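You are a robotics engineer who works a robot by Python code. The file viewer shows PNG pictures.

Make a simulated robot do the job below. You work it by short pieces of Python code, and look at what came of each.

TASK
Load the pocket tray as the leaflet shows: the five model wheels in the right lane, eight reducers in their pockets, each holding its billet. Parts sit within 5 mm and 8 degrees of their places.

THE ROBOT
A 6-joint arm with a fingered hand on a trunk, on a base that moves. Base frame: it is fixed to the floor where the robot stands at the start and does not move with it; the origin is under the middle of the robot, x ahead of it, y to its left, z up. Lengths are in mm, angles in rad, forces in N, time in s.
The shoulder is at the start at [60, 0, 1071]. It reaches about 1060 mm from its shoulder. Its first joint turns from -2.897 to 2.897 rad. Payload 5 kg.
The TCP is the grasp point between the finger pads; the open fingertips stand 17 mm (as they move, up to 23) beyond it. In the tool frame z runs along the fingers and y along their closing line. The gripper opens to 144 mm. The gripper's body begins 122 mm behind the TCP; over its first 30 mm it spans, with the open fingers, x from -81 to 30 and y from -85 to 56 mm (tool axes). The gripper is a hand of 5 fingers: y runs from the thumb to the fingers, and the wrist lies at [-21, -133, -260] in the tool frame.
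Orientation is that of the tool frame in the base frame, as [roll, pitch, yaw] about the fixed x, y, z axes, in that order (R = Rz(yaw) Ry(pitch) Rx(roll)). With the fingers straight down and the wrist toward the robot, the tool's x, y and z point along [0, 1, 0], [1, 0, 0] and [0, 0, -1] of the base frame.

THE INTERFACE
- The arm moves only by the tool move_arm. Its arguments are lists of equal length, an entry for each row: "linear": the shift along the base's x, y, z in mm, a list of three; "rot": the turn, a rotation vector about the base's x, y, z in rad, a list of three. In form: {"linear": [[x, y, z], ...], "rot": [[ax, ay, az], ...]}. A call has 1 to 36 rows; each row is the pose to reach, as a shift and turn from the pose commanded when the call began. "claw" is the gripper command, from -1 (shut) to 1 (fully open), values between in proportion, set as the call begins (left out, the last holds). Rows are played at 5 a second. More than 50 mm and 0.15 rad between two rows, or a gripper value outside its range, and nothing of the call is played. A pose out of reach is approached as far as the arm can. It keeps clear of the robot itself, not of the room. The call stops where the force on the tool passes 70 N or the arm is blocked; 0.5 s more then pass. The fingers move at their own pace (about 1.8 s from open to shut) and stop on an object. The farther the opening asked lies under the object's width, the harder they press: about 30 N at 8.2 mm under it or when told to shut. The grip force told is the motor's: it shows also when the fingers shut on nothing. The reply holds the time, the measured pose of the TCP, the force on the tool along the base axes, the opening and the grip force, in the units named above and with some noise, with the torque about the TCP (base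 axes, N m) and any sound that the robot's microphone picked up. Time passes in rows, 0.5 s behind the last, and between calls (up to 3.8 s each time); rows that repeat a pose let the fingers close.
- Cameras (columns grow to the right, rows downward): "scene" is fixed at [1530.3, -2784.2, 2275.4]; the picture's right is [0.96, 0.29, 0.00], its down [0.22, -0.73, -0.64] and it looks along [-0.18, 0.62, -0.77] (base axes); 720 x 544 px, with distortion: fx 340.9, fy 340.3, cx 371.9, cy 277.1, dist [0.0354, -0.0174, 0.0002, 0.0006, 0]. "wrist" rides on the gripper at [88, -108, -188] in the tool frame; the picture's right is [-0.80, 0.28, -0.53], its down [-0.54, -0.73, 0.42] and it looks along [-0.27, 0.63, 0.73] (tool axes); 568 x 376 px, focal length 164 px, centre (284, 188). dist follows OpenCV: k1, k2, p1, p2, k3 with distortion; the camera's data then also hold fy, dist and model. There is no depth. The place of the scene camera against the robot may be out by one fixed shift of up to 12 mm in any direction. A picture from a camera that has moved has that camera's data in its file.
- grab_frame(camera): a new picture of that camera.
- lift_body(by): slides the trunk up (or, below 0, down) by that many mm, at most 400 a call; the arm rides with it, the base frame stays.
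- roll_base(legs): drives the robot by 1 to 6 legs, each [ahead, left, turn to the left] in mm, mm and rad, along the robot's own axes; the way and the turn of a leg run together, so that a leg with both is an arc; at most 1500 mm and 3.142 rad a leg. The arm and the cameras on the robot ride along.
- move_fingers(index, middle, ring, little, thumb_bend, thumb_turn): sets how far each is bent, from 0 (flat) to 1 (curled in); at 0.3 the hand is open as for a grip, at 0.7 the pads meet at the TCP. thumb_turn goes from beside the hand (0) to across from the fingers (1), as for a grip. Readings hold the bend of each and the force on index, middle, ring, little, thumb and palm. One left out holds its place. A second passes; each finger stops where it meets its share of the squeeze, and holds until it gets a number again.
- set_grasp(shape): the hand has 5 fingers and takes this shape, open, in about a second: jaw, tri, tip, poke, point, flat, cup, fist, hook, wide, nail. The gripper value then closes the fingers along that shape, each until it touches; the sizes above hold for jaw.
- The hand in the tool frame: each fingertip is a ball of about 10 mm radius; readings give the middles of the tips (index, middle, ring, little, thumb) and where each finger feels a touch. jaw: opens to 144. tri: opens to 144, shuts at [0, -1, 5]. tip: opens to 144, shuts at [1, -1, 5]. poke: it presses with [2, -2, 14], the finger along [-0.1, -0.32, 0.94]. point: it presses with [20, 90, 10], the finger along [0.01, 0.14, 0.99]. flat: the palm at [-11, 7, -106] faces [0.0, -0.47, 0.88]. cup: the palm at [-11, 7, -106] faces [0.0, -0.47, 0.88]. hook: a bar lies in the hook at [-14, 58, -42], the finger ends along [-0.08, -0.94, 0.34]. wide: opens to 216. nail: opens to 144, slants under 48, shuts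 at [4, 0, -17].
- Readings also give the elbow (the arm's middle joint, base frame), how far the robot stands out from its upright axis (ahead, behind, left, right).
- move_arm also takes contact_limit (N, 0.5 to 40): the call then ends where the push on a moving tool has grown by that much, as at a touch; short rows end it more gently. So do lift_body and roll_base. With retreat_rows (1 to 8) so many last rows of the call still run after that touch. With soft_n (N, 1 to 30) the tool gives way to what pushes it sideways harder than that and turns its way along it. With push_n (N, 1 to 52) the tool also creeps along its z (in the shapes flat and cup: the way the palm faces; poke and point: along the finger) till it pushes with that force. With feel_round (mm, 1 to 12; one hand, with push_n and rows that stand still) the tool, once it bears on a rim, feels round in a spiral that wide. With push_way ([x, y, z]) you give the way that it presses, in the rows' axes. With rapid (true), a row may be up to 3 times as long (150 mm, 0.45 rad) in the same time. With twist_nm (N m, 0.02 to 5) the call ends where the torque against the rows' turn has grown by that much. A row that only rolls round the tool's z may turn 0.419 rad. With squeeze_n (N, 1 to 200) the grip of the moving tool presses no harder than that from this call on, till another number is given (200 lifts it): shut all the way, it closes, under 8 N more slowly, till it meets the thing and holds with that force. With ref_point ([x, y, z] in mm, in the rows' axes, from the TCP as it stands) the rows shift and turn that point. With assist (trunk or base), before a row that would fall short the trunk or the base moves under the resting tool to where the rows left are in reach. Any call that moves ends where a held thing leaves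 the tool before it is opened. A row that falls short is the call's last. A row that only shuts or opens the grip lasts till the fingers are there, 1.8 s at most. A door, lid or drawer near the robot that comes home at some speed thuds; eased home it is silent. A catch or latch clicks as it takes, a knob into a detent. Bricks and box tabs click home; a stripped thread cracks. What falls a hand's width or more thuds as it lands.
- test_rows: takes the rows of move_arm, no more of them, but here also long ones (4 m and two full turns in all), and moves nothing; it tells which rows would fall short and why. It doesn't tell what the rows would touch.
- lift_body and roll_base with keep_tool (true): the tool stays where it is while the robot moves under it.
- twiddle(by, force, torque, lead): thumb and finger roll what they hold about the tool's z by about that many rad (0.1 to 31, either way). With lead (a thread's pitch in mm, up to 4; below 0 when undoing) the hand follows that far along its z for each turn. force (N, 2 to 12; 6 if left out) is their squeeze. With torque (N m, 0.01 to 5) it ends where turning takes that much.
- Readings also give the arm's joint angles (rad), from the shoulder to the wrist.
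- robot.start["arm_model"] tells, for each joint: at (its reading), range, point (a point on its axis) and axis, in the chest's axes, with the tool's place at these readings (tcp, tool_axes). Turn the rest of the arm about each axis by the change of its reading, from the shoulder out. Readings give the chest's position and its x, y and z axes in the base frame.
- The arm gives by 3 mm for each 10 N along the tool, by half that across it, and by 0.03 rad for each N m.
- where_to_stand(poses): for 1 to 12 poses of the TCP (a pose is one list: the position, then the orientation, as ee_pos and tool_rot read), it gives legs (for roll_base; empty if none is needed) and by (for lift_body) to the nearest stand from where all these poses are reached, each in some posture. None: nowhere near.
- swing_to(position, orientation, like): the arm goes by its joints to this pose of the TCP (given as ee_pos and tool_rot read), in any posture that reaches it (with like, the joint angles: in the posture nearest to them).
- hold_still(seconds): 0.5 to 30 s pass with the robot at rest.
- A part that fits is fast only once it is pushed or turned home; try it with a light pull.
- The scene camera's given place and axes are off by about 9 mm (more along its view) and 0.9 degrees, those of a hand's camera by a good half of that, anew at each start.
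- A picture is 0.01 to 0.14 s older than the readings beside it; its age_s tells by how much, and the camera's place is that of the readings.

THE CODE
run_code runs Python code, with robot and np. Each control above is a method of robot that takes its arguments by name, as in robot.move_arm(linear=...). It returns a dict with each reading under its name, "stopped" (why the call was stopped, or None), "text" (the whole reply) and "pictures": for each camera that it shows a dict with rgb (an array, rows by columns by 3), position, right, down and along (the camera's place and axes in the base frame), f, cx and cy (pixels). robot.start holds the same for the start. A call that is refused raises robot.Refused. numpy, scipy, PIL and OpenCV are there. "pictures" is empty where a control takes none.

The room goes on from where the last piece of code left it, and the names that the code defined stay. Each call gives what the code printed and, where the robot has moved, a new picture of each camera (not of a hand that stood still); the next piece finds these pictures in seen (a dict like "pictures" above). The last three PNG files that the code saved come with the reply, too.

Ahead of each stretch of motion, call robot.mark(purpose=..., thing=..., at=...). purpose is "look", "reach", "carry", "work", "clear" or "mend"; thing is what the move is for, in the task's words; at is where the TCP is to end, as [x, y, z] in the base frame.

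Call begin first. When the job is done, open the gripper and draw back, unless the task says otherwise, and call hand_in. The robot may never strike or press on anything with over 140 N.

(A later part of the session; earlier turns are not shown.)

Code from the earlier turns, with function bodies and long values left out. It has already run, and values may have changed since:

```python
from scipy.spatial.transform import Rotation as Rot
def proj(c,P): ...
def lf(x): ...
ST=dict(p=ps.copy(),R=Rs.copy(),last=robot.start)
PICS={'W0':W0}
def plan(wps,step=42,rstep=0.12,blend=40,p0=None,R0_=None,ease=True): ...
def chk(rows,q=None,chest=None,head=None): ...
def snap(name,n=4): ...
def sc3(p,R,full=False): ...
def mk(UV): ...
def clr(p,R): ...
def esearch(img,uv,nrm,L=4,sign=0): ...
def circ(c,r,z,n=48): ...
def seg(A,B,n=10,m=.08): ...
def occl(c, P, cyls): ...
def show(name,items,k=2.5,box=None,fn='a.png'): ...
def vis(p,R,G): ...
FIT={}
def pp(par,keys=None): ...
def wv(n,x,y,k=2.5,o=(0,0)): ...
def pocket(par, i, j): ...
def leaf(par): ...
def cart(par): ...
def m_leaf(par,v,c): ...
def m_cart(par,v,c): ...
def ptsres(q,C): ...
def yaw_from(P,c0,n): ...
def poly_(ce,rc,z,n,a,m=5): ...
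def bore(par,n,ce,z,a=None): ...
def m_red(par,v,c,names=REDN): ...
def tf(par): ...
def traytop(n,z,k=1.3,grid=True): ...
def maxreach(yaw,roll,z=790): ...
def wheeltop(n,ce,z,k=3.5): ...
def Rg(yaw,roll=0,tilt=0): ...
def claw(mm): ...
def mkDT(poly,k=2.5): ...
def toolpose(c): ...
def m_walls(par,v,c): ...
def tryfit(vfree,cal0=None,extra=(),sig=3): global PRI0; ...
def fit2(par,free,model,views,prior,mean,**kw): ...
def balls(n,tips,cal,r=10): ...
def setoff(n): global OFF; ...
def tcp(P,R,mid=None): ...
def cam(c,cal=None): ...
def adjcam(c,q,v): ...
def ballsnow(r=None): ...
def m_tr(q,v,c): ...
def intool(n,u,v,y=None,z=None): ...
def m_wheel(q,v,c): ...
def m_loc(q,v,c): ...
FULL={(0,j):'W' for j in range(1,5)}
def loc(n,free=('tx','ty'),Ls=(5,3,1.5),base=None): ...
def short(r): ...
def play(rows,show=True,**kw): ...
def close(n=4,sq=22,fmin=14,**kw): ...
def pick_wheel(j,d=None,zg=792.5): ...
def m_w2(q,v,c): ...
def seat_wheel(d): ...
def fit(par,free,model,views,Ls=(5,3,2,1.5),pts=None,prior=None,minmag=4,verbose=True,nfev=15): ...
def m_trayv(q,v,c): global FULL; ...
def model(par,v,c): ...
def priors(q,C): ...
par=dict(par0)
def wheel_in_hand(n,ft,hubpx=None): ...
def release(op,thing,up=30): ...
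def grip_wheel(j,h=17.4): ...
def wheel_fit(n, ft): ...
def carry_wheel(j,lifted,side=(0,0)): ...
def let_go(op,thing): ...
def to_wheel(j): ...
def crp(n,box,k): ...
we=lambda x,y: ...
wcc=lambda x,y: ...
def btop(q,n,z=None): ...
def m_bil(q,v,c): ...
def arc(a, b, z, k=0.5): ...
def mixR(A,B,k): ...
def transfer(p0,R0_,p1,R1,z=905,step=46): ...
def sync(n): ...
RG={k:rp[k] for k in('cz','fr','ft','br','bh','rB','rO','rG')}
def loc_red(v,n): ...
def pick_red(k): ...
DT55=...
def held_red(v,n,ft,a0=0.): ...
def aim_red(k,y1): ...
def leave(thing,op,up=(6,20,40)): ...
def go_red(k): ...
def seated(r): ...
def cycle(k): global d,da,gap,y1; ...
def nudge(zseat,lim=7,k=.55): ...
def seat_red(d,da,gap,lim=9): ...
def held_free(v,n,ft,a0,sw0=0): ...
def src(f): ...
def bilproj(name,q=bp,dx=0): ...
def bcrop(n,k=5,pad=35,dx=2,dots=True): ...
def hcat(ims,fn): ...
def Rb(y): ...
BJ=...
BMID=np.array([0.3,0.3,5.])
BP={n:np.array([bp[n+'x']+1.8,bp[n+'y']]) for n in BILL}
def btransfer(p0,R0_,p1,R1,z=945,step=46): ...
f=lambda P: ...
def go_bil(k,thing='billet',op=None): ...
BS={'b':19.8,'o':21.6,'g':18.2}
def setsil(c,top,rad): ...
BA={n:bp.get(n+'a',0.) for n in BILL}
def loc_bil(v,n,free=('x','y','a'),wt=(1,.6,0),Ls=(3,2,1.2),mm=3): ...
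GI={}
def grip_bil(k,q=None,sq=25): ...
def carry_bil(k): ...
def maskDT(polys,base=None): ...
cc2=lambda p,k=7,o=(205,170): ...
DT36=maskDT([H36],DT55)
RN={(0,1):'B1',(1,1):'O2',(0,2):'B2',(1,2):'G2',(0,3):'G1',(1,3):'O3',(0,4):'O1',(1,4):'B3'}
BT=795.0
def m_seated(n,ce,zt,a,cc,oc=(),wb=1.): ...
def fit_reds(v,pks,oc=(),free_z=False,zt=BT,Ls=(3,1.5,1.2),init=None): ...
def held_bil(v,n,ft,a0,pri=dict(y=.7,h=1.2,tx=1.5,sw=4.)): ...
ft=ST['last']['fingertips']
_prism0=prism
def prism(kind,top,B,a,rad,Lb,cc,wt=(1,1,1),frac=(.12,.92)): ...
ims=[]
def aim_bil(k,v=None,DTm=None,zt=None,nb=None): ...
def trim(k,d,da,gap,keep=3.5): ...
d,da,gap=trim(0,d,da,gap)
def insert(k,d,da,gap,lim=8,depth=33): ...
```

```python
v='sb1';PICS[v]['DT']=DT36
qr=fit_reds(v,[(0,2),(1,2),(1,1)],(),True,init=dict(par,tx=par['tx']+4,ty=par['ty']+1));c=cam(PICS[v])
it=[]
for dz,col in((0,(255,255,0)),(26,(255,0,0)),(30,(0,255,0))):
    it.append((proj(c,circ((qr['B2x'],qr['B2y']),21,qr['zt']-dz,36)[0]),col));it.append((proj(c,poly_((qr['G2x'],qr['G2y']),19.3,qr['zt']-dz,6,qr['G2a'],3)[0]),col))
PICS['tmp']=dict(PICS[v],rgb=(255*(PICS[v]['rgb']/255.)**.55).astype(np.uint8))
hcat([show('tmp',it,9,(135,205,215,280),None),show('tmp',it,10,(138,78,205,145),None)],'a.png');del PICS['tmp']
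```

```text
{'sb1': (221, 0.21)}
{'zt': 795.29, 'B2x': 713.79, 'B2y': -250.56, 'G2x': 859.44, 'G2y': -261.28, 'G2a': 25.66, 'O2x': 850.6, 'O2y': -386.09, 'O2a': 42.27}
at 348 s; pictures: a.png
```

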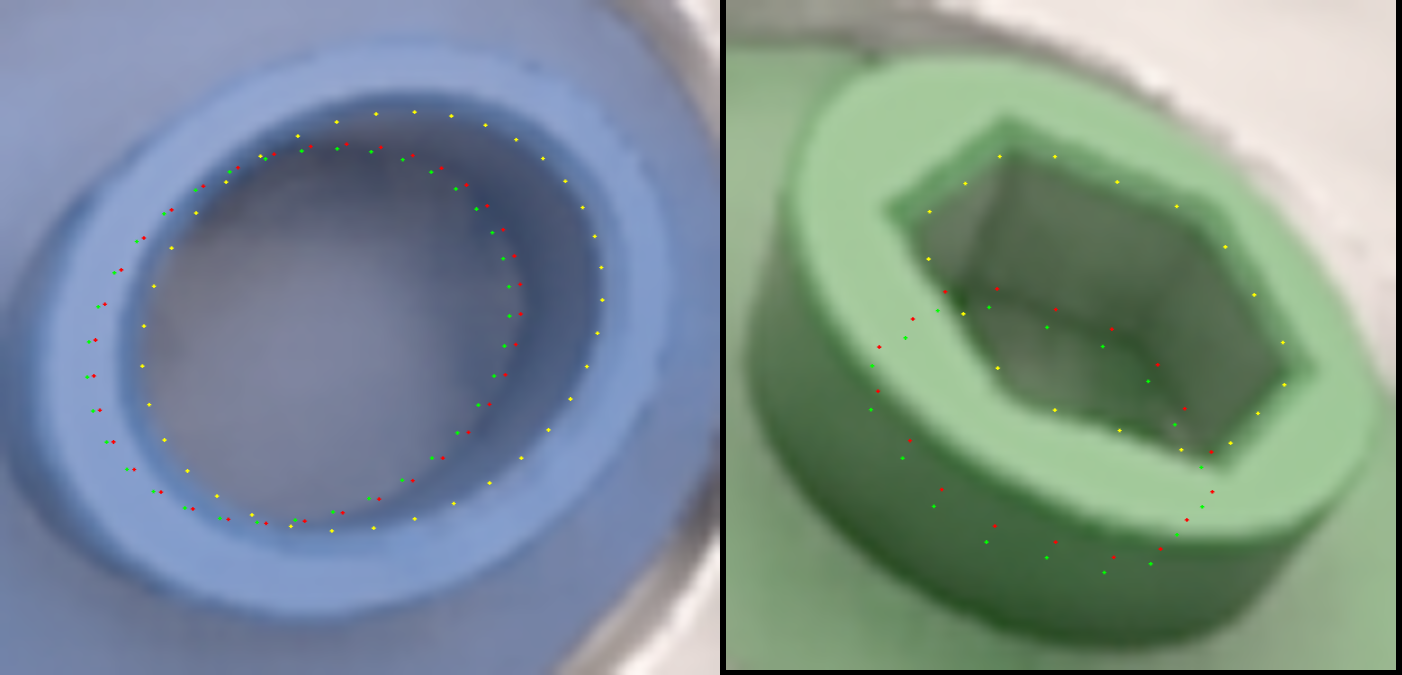

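```python
RO={'rB':22.8,'rO':25.0,'rG':21.3}
def m_seated(n,ce,zt,a,cc,oc=(),wb=1.,ro=None):
    o=[]
    for r,z,mode,w in[(RG['br'],zt,'top',.7),(RG['br'],zt-RG['bh']+RG['ft'],'foot',.7)]:
        P,T=circ(ce,r,z,36);ok=True
        if cc is not None:
            nn=np.c_[T[:,1],-T[:,0]];d=cc['position'][:2]-P[:,:2];fac=(nn*d).sum(1)/np.linalg.norm(d,axis=1)
            ok=~occl(cc,P,oc)
            if mode=='foot': ok&=fac>.1
        o.append((P,T,ok,w))
    P,T=bore(ro or RO,n,ce,zt,a);o.append((P,T,(True if cc is None else ~occl(cc,P,oc))&(wb>0),wb if n[0]!='B' else .4))
    return o
for v,pks in(('sb1',[(0,2),(1,2),(1,1)]),('qb1',[(0,2),(1,2),(1,1)]),('pB3',[(0,4),(0,3),(0,2)]),('sB3',[(0,4),(0,3),(0,2)])):
    qr=fit_reds(v,pks,(),True,init=dict(par,tx=par['tx']+3,ty=par['ty']+1));q=dict(qr,**RO)
    m=lambda q,v,cc:[e for pk in pks for e in m_seated(RN[pk],(q[RN[pk]+'x'],q[RN[pk]+'y']),q['zt'],q[RN[pk]+'a'],cc,ro=q)]
    fr=[k for k in q if not(k[0]=='B' and k[-1]=='a')];q=fit(q,fr,m,[v],Ls=(1.2,1.),minmag=2.5);pp(q,fr)
    if v=='sb1': show(v,[(FIT['uv'][v],(255,0,0))],6,(125,75,290,285),'a.png')
    if v=='sB3': show(v,[(FIT['uv'][v],(255,0,0))],6,(230,280,430,376),'b.png')
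```

```text
{'sb1': (221, 0.22)}
{'zt': 795.55, 'B2x': 713.97, 'B2y': -250.62, 'G2x': 859.83, 'G2y': -261.06, 'G2a': 27.0, 'O2x': 850.61, 'O2y': -386.24, 'O2a': 47.53}
{'sb1': (221, 0.21)}
{'zt': 795.31, 'B2x': 713.84, 'B2y': -250.79, 'G2x': 860.05, 'G2y': -261.14, 'G2a': 25.66, 'O2x': 850.62, 'O2y': -386.15, 'O2a': 42.39, 'rB': 23.26, 'rO': 22.82, 'rG': 21.67}
{'qb1': (220, 0.2)}
{'zt': 794.97, 'B2x': 714.41, 'B2y': -249.42, 'G2x': 860.59, 'G2y': -259.79, 'G2a': 24.85, 'O2x': 851.44, 'O2y': -385.08, 'O2a': 47.39}
{'qb1': (220, 0.16)}
{'zt': 794.72, 'B2x': 714.35, 'B2y': -249.51, 'G2x': 860.78, 'G2y': -259.84, 'G2a': 25.22, 'O2x': 851.46, 'O2y': -385.07, 'O2a': 41.74, 'rB': 23.1, 'rO': 22.71, 'rG': 21.56}
{'pB3': (202, 0.19)}
{'zt': 797.09, 'O1x': 728.73, 'O1y': -2.61, 'O1a': 43.49, 'G1x': 721.09, 'G1y': -125.46, 'G1a': 24.65, 'B2x': 711.97, 'B2y': -248.33}
{'pB3': (202, 0.2)}
{'zt': 797.41, 'O1x': 728.78, 'O1y': -2.36, 'O1a': 45.52, 'G1x': 721.24, 'G1y': -124.98, 'G1a': 25.98, 'B2x': 712.22, 'B2y': -247.6, 'rB': 21.41, 'rO': 24.29, 'rG': 20.71}
{'sB3': (186, 0.21)}
{'zt': 795.8, 'O1x': 728.36, 'O1y': -3.41, 'O1a': 42.06, 'G1x': 720.44, 'G1y': -126.37, 'G1a': 23.76, 'B2x': 711.51, 'B2y': -249.61}
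{'sB3': (186, 0.21)}
{'zt': 795.33, 'O1x': 728.32, 'O1y': -3.44, 'O1a': 45.02, 'G1x': 720.43, 'G1y': -126.91, 'G1a': 24.03, 'B2x': 711.48, 'B2y': -250.09, 'rB': 21.47, 'rO': 23.49, 'rG': 21.05}
at 348 s; pictures: a.png, b.png
```

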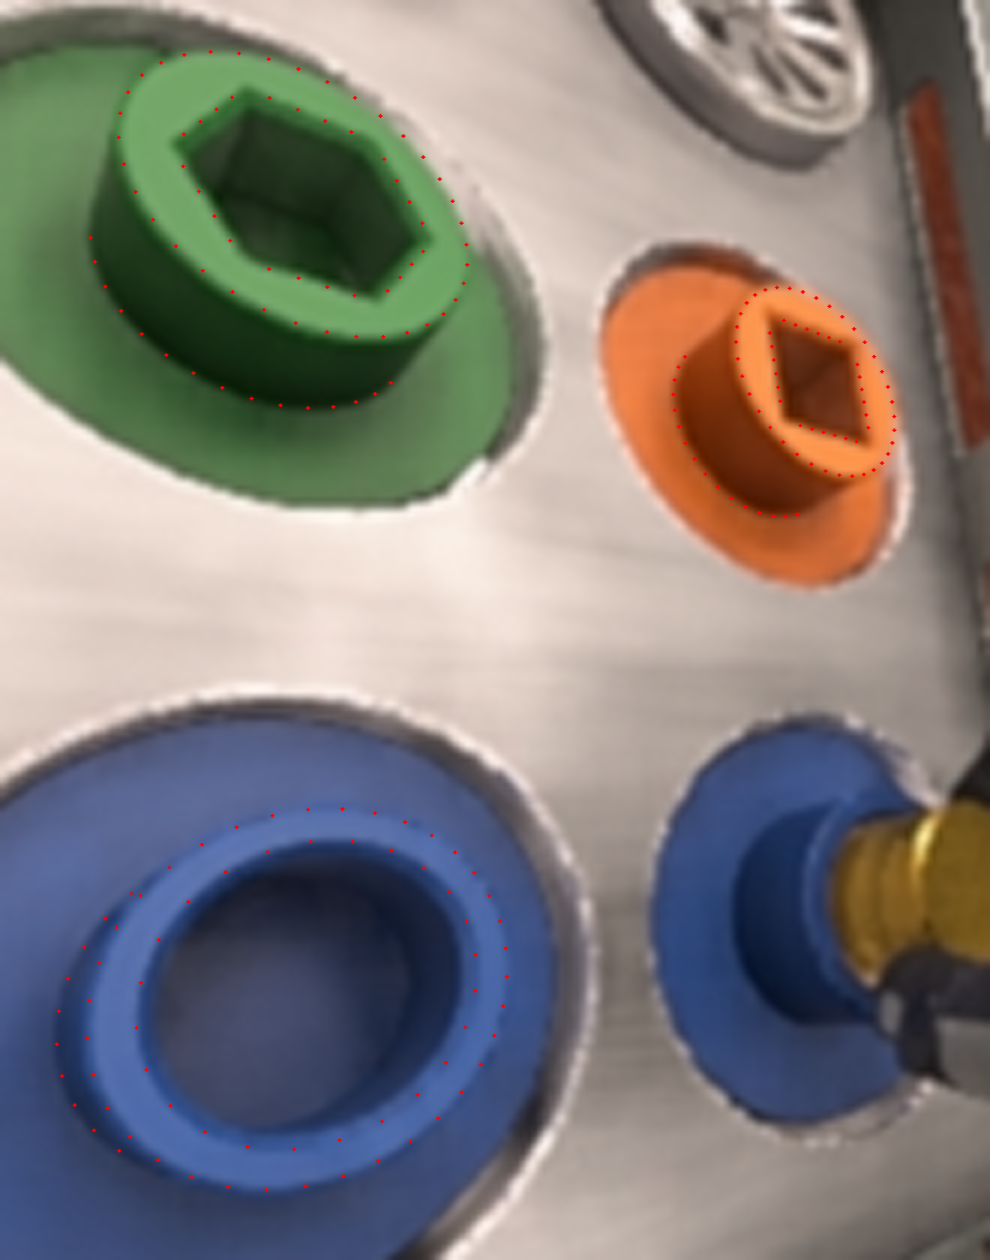

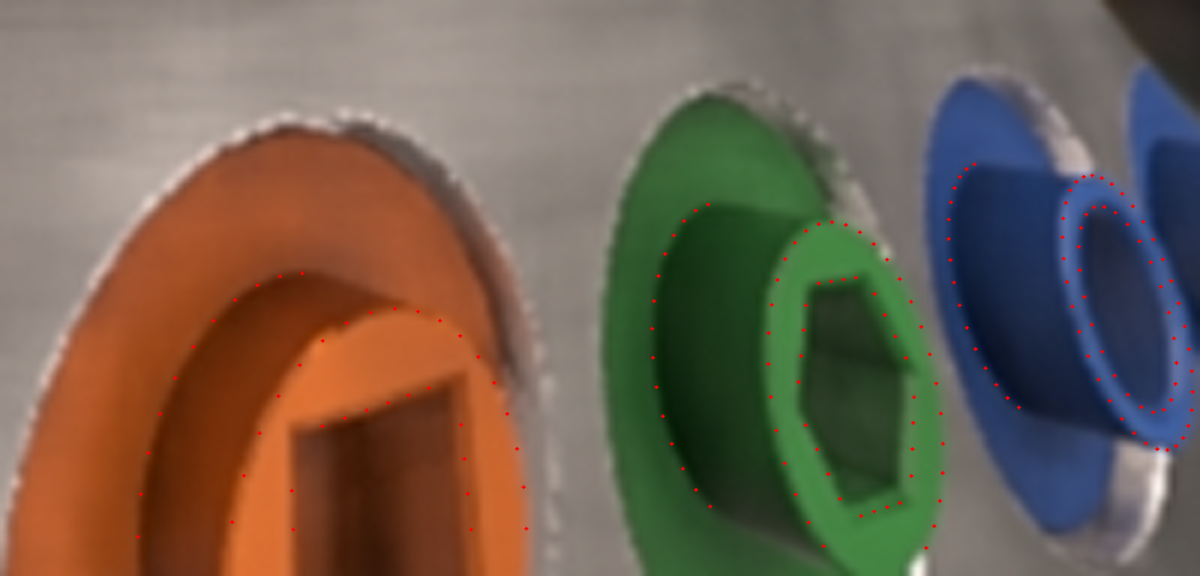

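```python
RO={'rB':22.3,'rO':23.3,'rG':20.8}
def bore_angle(v,pk,oc=(),init=None,zt=BT):
    n=RN[pk];m_=4 if n[0]=='O' else 6
    q=fit_reds_q(v,[pk],oc,False,zt,init=init or dict(par,tx=par['tx']+2.5,ty=par['ty']+1));ce=(q[n+'x'],q[n+'y']);qq={'a':q[n+'a']};qq.update({'e%d'%i:0. for i in range(m_)})
    def m(q,v,cc):
        P,T=poly_(ce,RO['r'+n[0]],zt,m_,q['a'],10);T=T/np.linalg.norm(T,axis=1,keepdims=True);N=np.c_[T[:,1],-T[:,0],0*T[:,0]]
        P=P+N*np.repeat([q['e%d'%i] for i in range(m_)],10)[:,None];return [(P,T,True if cc is None else ~occl(cc,P,oc),1.)]
    qq=fit(qq,list(qq),m,[v],Ls=(1.8,1.2,1.),minmag=4,verbose=False,prior={'e%d'%i:3. for i in range(m_)})
    return qq['a'],FIT['sd']['a'],len(FIT['D'][v][0])
def fit_reds_q(*a,**k):
    import io,contextlib
    with contextlib.redirect_stdout(io.StringIO()): return fit_reds(*a,**k)
VW={(1,1):['pB2','sB2','pG2','sG2b','pG1','sG1','pO3','sO3b','pb1','qb1','sb1'],(1,2):['pG1','sG1','pO1','sO1','pb1','qb1','sb1'],(0,3):['pO3','sO3','sO3b','o3now','pB3','sB3'],(1,3):['pO1','sO1'],(0,4):['pB3','sB3']}
for pk,vs in VW.items():
    o=[]
    for v in vs:
        try: a,sd,nn=bore_angle(v,pk);o.append((v,round(a,1),round(sd,1),nn))
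        except Exception as e: o.append((v,None))
    print(RN[pk],o)
```

```text
O2 [('pB2', np.float64(42.3), np.float64(1.3), 40), ('sB2', np.float64(41.9), np.float64(1.5), 40), ('pG2', None), ('sG2b', None), ('pG1', np.float64(33.9), np.float64(3.2), 16), ('sG1', np.float64(33.8), np.float64(5.4), 10), ('pO3', np.float64(41.0), np.float64(1.5), 31), ('sO3b', None), ('pb1', np.float64(41.3), np.float64(1.0), 40), ('qb1', np.float64(41.7), np.float64(1.0), 40), ('sb1', np.float64(42.0), np.float64(1.0), 40)]
G2 [('pG1', np.float64(24.3), np.float64(1.7), 60), ('sG1', np.float64(25.4), np.float64(1.8), 60), ('pO1', None), ('sO1', None), ('pb1', np.float64(25.6), np.float64(0.7), 60), ('qb1', np.float64(25.4), np.float64(0.8), 60), ('sb1', np.float64(26.3), np.float64(0.8), 60)]
G1 [('pO3', np.float64(24.9), np.float64(1.0), 39), ('sO3', np.float64(25.2), np.float64(0.8), 32), ('sO3b', np.float64(25.4), np.float64(0.7), 30), ('o3now', np.float64(25.7), np.float64(0.9), 31), ('pB3', np.float64(25.8), np.float64(0.9), 60), ('sB3', np.float64(24.7), np.float64(0.9), 60)]
O3 [('pO1', None), ('sO1', None)]
O1 [('pB3', np.float64(44.3), np.float64(1.0), 27), ('sB3', np.float64(44.3), np.float64(0.7), 21)]
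at 348 s; pictures: none, as the robot has not moved
```

```python
RANG={'O2':41.8,'G2':25.6,'G1':25.3,'O3':41.,'O1':44.3,'B1':0.,'B2':0.,'B3':0.}
FULL[(0,1)]='B'
def fit_reds(v,pks,oc=(),free_z=False,zt=BT,Ls=(3,1.5,1.2),init=None):
    q={'zt':zt};fr=['zt'] if free_z else []
    for pk in pks:
        n=RN[pk];q[n+'x'],q[n+'y']=pocket(init or par,*pk);q[n+'a']=RANG[n];fr+=[n+'x',n+'y']
    def m(q,v,cc): return [e for pk in pks for e in m_seated(RN[pk],(q[RN[pk]+'x'],q[RN[pk]+'y']),q['zt'],q[RN[pk]+'a'],cc,oc,wb=.4)]
    q=fit(q,fr,m,[v],Ls=Ls,minmag=2.5);pp(q,fr);return q
def see_bil(k):
    n=BJ[k][0];v='r'+n;q=loc_bil(v,n,wt=(1,.6,.3));show(v,[(FIT['uv'][v],(0,255,0))],9,(215,180,325,275),'a.png');return q
ok=go_bil(1);q=see_bil(1)
```

```text
350.5 ran [706.2, -375.9, 860.3] F [0.4, -0.1, -1.0] open 54.5 ff [0.0, 0.1, 0.0, 0.0, 0.0, 0.0] 
err 0.0 maxdq 0.42 end [ 1.6  0.1  0.   2.4 -1.3  0.4  1.1] min [ 0.2 -0.1  0.   1.9 -1.3  0.4  0.7] max [ 1.6  0.4  0.   2.5 -0.9  0.7  1.1]
  355.5 ran [5.1, -620.8, 858.5] F [-0.1, 0.1, -0.2] open 45.9 ff [0.1, 0.0, 0.0, 0.1, 0.1, 0.0] 
{'ro1': (62, 0.14)}
{'x': 4.2, 'y': -618.3, 'z': 820.7, 'a': 9.48, 'r': 21.6, 'L': 54.5}
at 356 s; pictures: scene, wrist, a.png
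```

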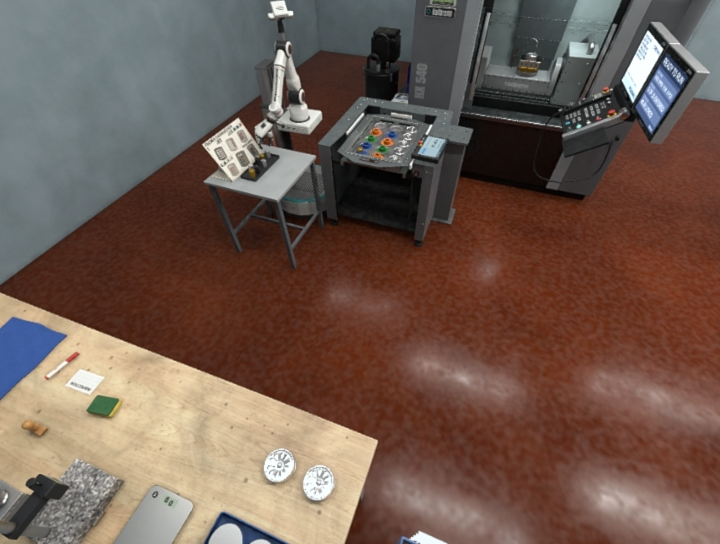

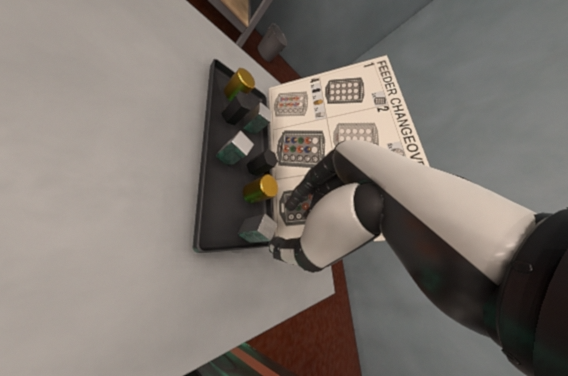

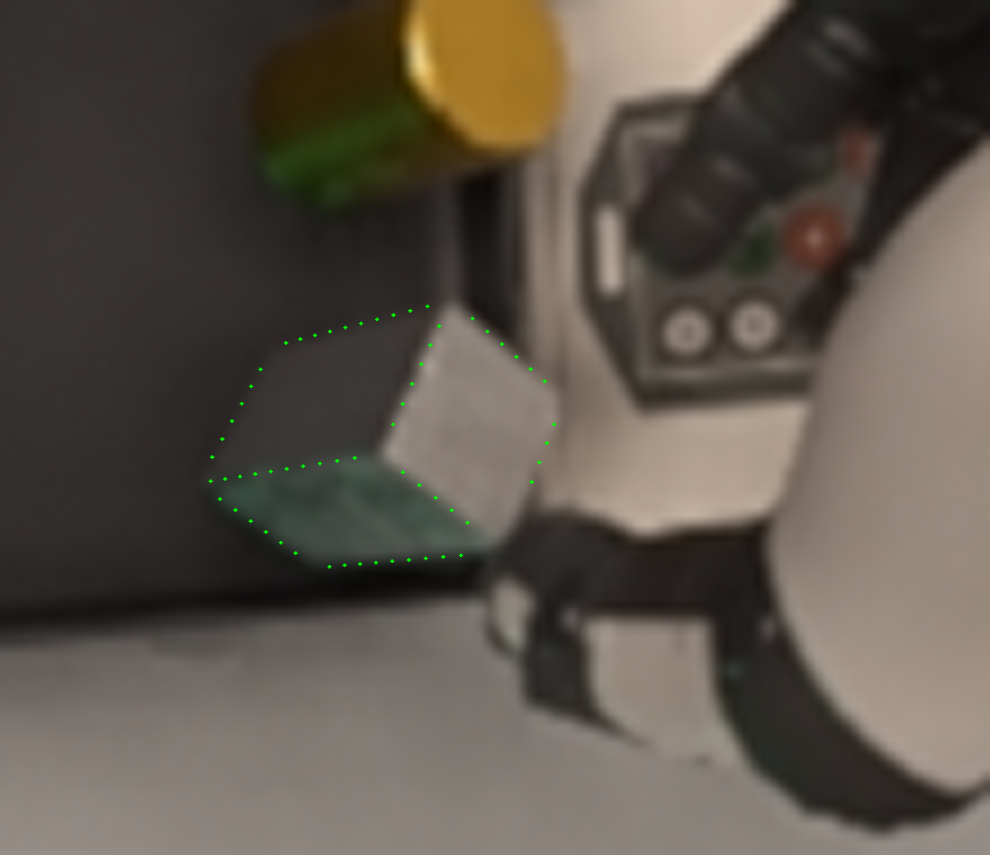

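```python
RXY={'O2':(850.,-385.),'B2':(713.5,-250.5),'G2':(859.,-260.5),'G1':(721.,-126.5),'O1':(728.5,-3.5),'O3':(866.,-138.),'B3':(874.5,-12.5)}
def carry_bil(k):
    n,pk,y0,y1=BJ[k];g=ST['p'].copy();R=ST['R'].copy()
    if n[0]!='b':
        per=90 if n[0]=='o' else 60;y1+=(GI[n]['y0']+RANG[RN[pk]]-GI[n]['a']-y1+per/2)%per-per/2
    Rq=Rb(y1);hov=np.r_[RXY[RN[pk]],795+{'b':11,'o':8,'g':10}[n[0]]+45.]-Rq@BMID
    up=[(g+[0,0,z],R) for z in(4,14,34,66)];dn=[(hov+[0,0,z],Rq) for z in(12,4,0,0,0)]
    rows=up+transfer(up[-1][0],R,hov+[0,0,28],Rq,z=948)+dn;chk(rows)
    robot.mark(purpose='carry',thing='billet',at=(hov-[0,0,34]).tolist())
    r=play(rows);print('yaw',y1,r['fingertips'][0],r['fingertips'][4]);snap('p'+n,8);return not r['stopped']
ok=grip_bil(1,q);print(ok)
if ok:
    ok=carry_bil(1);show('po1',[],7,(205,170,345,300),'a.png')
```

```text
cmd-meas [ 3.   3.  -0.5] rot [0.5 1.8 3.5]
yaw -125.515355174301 move [  2.4   1.7 -42.4]
  356.9 ran [6.9, -617.6, 816.4] F [0.0, 0.0, -0.4] open 45.9 ff [0.0, 0.0, 0.0, 0.1, 0.0, 0.0] 
  359.2 ran [6.8, -617.5, 816.4] F [0.0, 0.0, 0.1] open 26.6 ff [21.4, 0.0, 0.1, 0.0, 21.4, 0.1] [[1.6, 15.3, 5.9], None, None, None, [0.9, -15.1, 4.1]]
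[0.7, 20.7, 4.7] [-0.3, -23.2, 4.1]
True
err 0.0 maxdq 0.27 end [ 0.3  0.8  0.   1.3  0.1  0.5 -0.9] min [ 0.3 -0.2  0.   1.3 -1.6  0.4 -0.9] max [1.6 0.8 0.  2.5 0.1 0.6 1.4]
  366.2 ran [850.5, -381.8, 853.4] F [-0.3, -0.2, -1.2] open 26.1 ff [21.6, 0.1, 0.0, 0.1, 21.6, 0.1] [[0.8, 15.0, 5.6], None, None, None, [1.7, -14.7, 4.1]]
yaw -3.200000000000017 [1.0, 22.1, 4.5] [0.8, -22.2, 4.2]
at 366 s; pictures: scene, wrist, a.png
```

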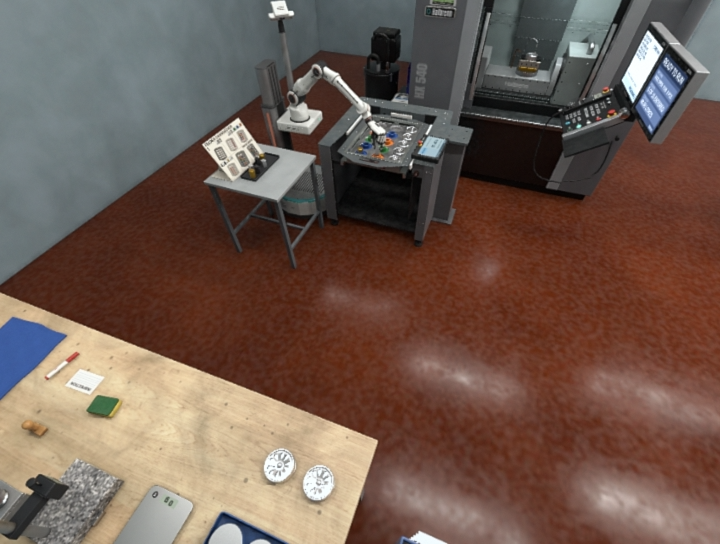

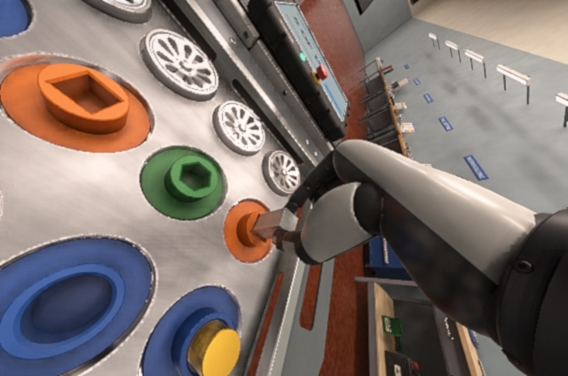

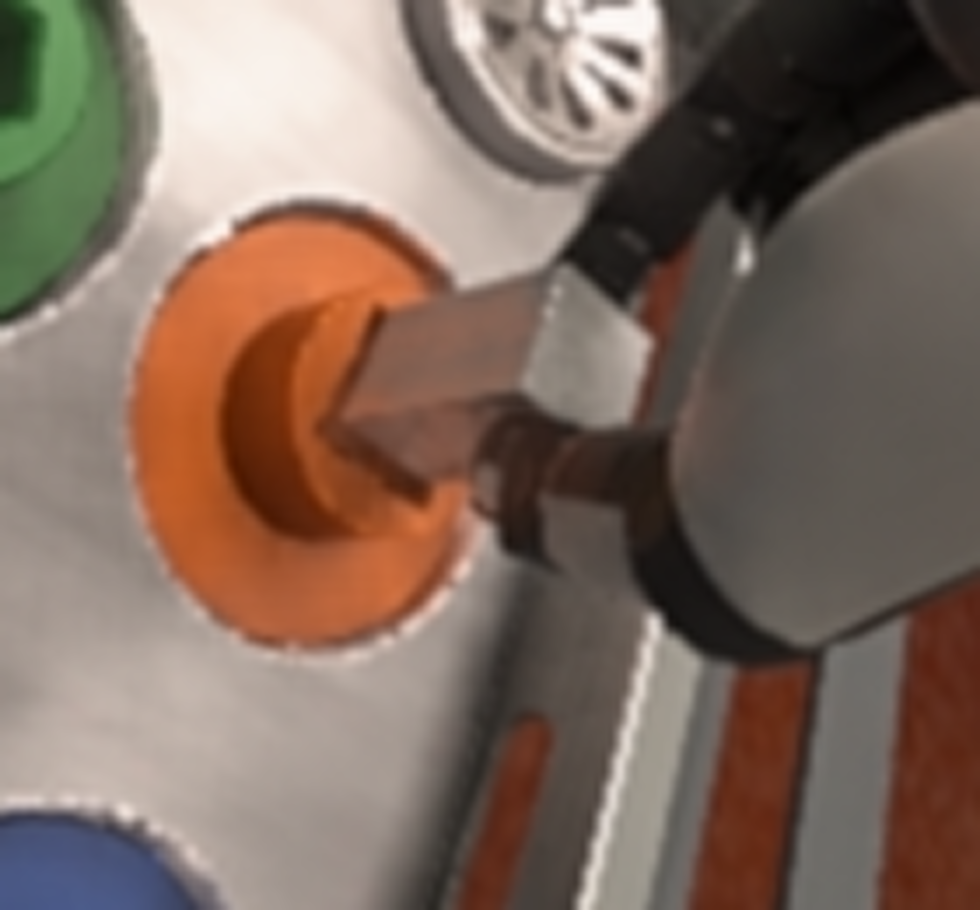

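```python
H27=cc2([(472,470),(482,435),(515,402),(545,420),(600,438),(672,432),(695,385),(750,270),(730,195),(690,240),(630,298),(600,280),(565,255),(605,180),(680,85),(745,0),(980,0),(980,690),(810,690),(760,695),(640,640),(490,580),(470,520)])
DT27=maskDT([H27],DT55)
DTB={'b':DT36,'o':DT27,'g':DT27}
def aim_bil(k,v=None,zt=None):
    n,pk,y0,y1=BJ[k];v=v or 'p'+n;c=PICS[v];c['DT']=DTB[n[0]];ft=ST['last']['fingertips']
    yaw=np.degrees(np.arctan2(ST['R'][1,1],ST['R'][0,1]));a0=GI[n]['a']+yaw-GI[n]['y0']
    top,bot,qb=held_bil(v,n,ft,a0,dict(y=.7,h=1.5,tx=1.,sw=1.5));u1=FIT['uv'][v]
    oc=[(top[0],top[1],BS[n[0]]+(2.5 if n[0]=='b' else -1),bot[2],top[2])]+[(*pocket(par,*p),24,795,824) for p in FULL if FULL[p]=='B']
    pks=[p for p in RN if -1<=p[1]-pk[1]<=2 and (p==pk or p[1]>pk[1] or p[0]>pk[0]) and FULL[p]!='B']
    base=dict(par,tx=par['tx']+2.5,ty=par['ty']+1)
    qr=fit_reds(v,pks,oc,True,init=base);w=1/(1+(FIT['sd']['zt']/.6)**2);z=qr['zt']*w+BT*(1-w) if zt is None else zt
    base=dict(base,tx=base['tx']+qr[RN[pk]+'x']-pocket(base,*pk)[0],ty=base['ty']+qr[RN[pk]+'y']-pocket(base,*pk)[1])
    qr=fit_reds(v,[pk],oc,False,zt=z,init=base,Ls=(1.5,1.2));u2=FIT['uv'][v];m=RN[pk]
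    d=np.array([qr[m+'x'],qr[m+'y']])-bot[:2];da=0.
    if n[0]!='b': per=90 if n[0]=='o' else 60;da=(qr[m+'a']-qb['a']+per/2)%per-per/2
    print('bot',bot,'top',top,'d',d,'da',round(da,2),'a0',round(a0,1),'gap',round(bot[2]-z,1))
    show(v,[(u1,(0,255,255)),(u2,(255,255,0))],9,(215,185,315,270),'a.png');return d,da,bot[2]-z
print(bore_angle('po1',(1,3)),bore_angle('po1',(1,2)))
d,da,gap=aim_bil(1)
```

```text
(np.float64(41.26063586882086), np.float64(0.43191132803078475), 40) (np.float64(25.450709271834143), np.float64(0.8806609122159702), 60)
{'po1': (43, 0.13)}
{'x': -1.45, 'y': 1.74, 'h': 7.71, 'sw': -0.17, 'tx': 0.16, 'a': 131.86}
{'po1': (257, 0.24)}
{'zt': 794.12, 'O2x': 850.67, 'O2y': -384.3, 'B2x': 713.75, 'B2y': -248.54, 'G2x': 860.33, 'G2y': -258.56, 'G1x': -919370.69, 'G1y': 2285365.74, 'O3x': 867.8, 'O3y': -135.96}
{'po1': (46, 0.16)}
{'O2x': 850.62, 'O2y': -384.14}
bot [ 852.  -382.6  802.7] top [ 852.1 -382.5  857.2] d [-1.3 -1.5] da -0.06 a0 131.8 gap 8.3
at 366 s; pictures: a.png
```

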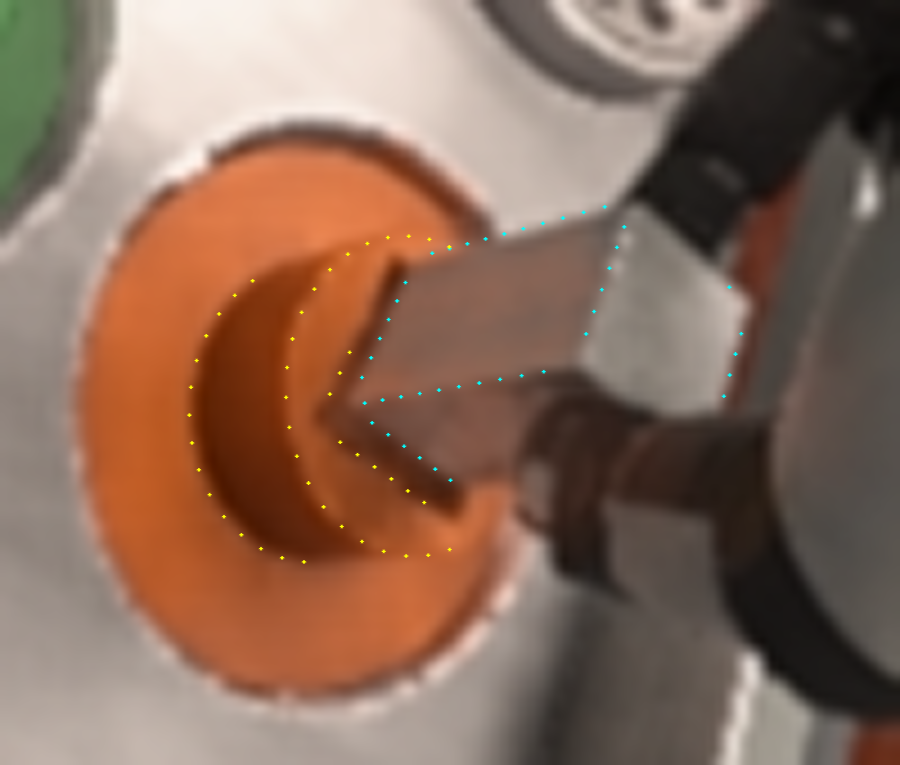

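```python
RANG['O3']=41.2
s=insert(1,d,da,gap,lim=6,depth=29)
show('so1',[],9,(215,175,330,280),'a.png');
```

```text
369.0 STOP [849.4, -383.9, 818.8] F [-0.5, 1.6, 0.6] open 26.6 ff [22.2, 0.0, 0.0, 0.0, 22.4, 0.0] [[1.0, 14.0, 4.7], None, None, None, [2.0, -14.8, 2.9]]
sank 26.4 [0.03, -0.01, 0.02]
at 369 s; pictures: scene, wrist, a.png
```

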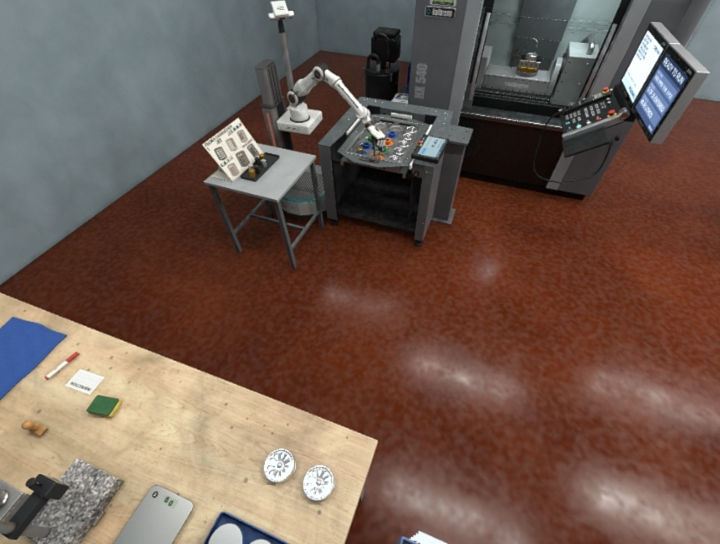

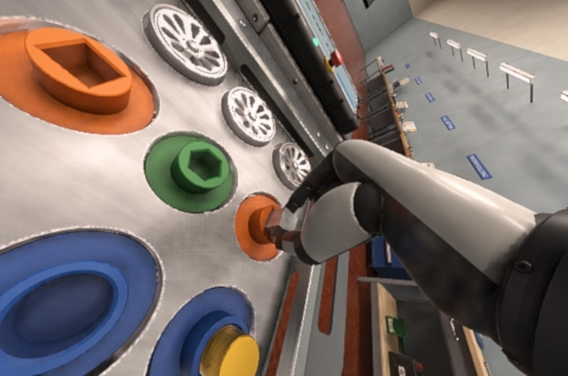

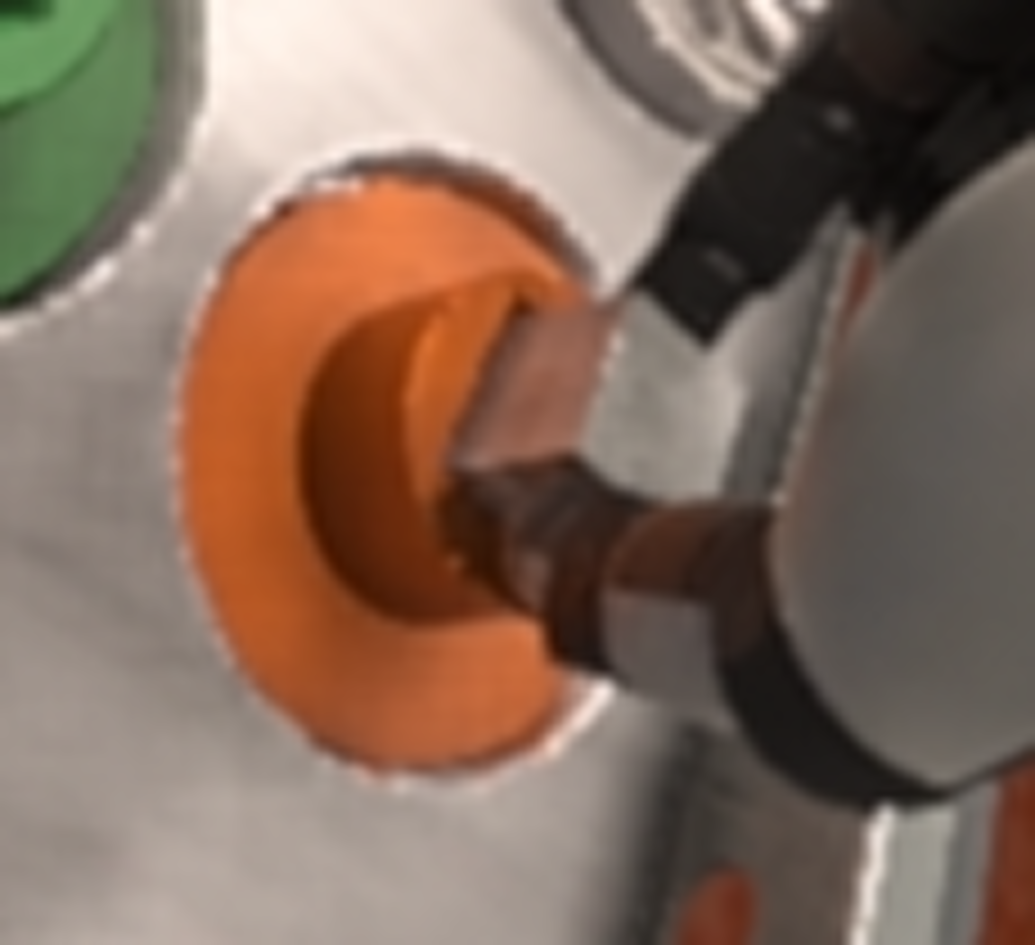

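```python
def fetch(k):
    n=BJ[k][0];FULL[BJ[k-1][1]]='B'
    if not go_bil(k): return None
    v='r'+n;q=loc_bil(v,n,wt=(1,.6,.3));show(v,[(FIT['uv'][v],(0,255,0))],8,(215,180,325,275),'b.png')
    if np.hypot(q['x']-BP[n][0],q['y']-BP[n][1])>5 or abs(q['a']-BA[n])>4: print('fit doubtful');return None
    if not grip_bil(k,q): print('grip doubtful');return None
    if not carry_bil(k): return None
    return aim_bil(k)
A_=fetch(2)
```

```text
371.5 ran [852.3, -383.4, 857.6] F [-0.1, -0.1, -0.5] open 47.1 ff [0.1, 0.0, 0.0, 0.0, 0.0, 0.0] 
err 0.0 maxdq 0.74 end [ 1.6  0.3  0.   2.  -1.1  0.5  0.9] min [ 0.3  0.   0.   1.4 -1.1  0.4 -0.8] max [1.6 0.7 0.  2.3 0.  0.5 0.9]
  376.8 ran [45.1, -751.1, 858.4] F [-0.5, 0.3, 0.1] open 46.9 ff [0.0, 0.0, 0.0, 0.0, 0.0, 0.0] 
{'ro2': (62, 0.12)}
{'x': 41.1, 'y': -753.55, 'z': 820.7, 'a': 13.14, 'r': 21.6, 'L': 54.5}
cmd-meas [-1.1 -1.  -0. ] rot [-2.5 -1.  -1.8]
yaw -121.86078061075972 move [ -2.   -1.7 -41.5]
  378.1 ran [40.8, -754.6, 816.7] F [-0.5, -0.7, -0.8] open 46.9 ff [0.0, 0.0, 0.0, 0.0, 0.1, 0.0] 
  380.4 ran [41.5, -754.7, 816.3] F [0.7, 0.4, 0.3] open 23.1 ff [23.7, 0.0, 0.0, 0.0, 23.8, 0.0] [[1.5, 10.3, 5.0], None, None, None, [-0.4, -19.8, 4.2]]
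[1.2, 16.7, 5.0] [-0.5, -28.2, 4.0]
err 0.0 maxdq 0.32 end [-0.1  0.8  0.   1.4 -0.4  0.5 -0.1] min [-0.1 -0.1  0.   1.4 -1.2  0.5 -0.2] max [ 1.6  0.8  0.   2.3 -0.4  0.7  1.1]
  388.2 ran [862.9, -138.9, 853.0] F [-0.5, 0.8, -1.8] open 22.2 ff [23.0, 0.0, 0.0, 0.0, 22.8, 0.0] [[3.7, 11.4, 6.2], None, None, None, [3.7, -18.4, 4.3]]
yaw -3.799999999999997 [3.3, 16.5, 6.1] [2.8, -26.5, 4.3]
{'po2': (48, 0.22)}
{'x': 3.36, 'y': -2.61, 'h': 7.64, 'sw': 0.14, 'tx': 0.01, 'a': 129.48}
{'po2': (177, 0.28)}
{'zt': 794.25, 'O3x': 866.08, 'O3y': -137.75, 'O1x': 728.89, 'O1y': -2.82, 'B3x': 875.36, 'B3y': -11.57}
{'po2': (41, 0.19)}
{'O3x': 866.06, 'O3y': -137.64}
bot [ 859.6 -134.4  802.1] top [ 859.6 -134.5  856.6] d [ 6.5 -3.3] da 1.72 a0 131.2 gap 7.6
at 388 s; pictures: scene, wrist, b.png, a.png
```

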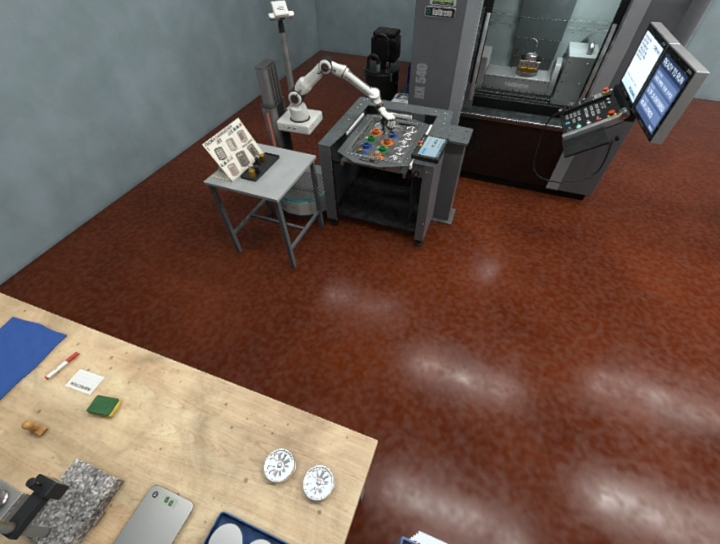

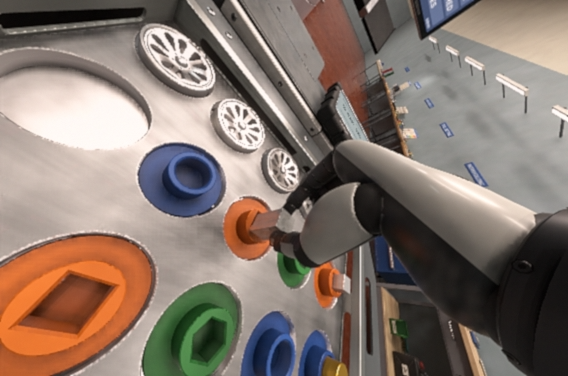

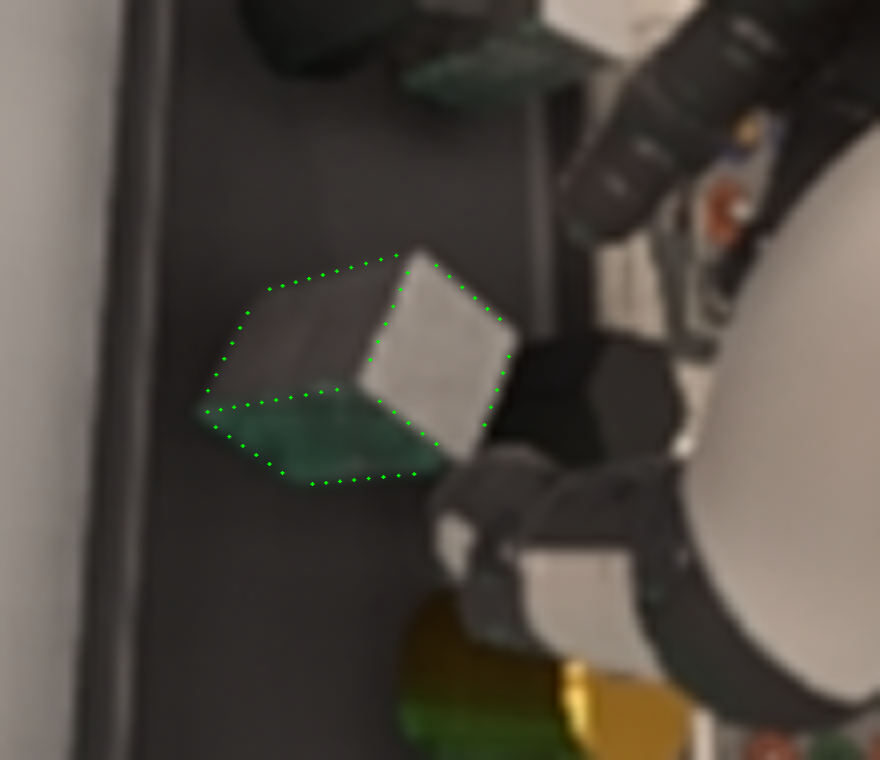

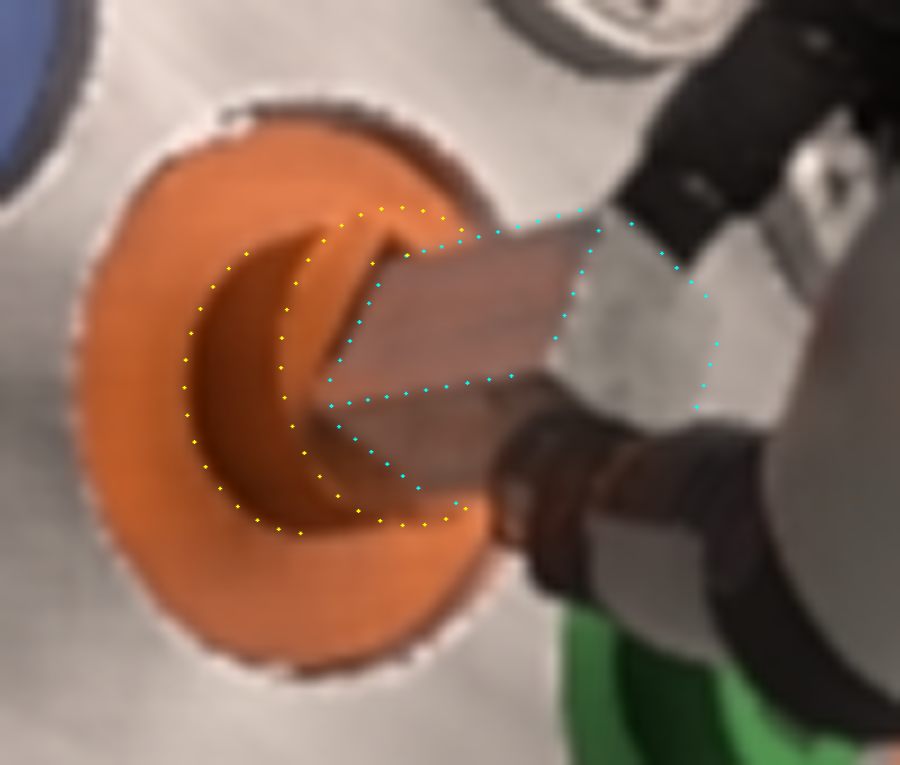

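```python
d,da,gap=A_
d,da,gap=trim(2,d,da*.7,gap,keep=4)
```

```text
388.9 ran [870.4, -141.5, 849.4] F [-0.3, 0.2, -1.7] open 22.2 ff [23.0, 0.0, 0.1, 0.1, 22.9, 0.0] [[4.2, 11.2, 5.9], None, None, None, [2.7, -18.7, 4.1]]
{'qo2': (49, 0.31)}
{'x': 3.6, 'y': -3.49, 'h': 8.03, 'sw': -0.13, 'tx': -0.15, 'a': 138.36}
{'qo2': (173, 0.24)}
{'zt': 792.5, 'O3x': 866.33, 'O3y': -138.83, 'O1x': 728.75, 'O1y': -3.68, 'B3x': 875.95, 'B3y': -12.38}
{'qo2': (43, 0.23)}
{'O3x': 865.94, 'O3y': -138.4}
bot [ 866.7 -138.9  798. ] top [ 866.6 -138.8  852.5] d [-0.8  0.5] da -7.16 a0 132.4 gap 4.5
at 389 s; pictures: scene, wrist, a.png
```

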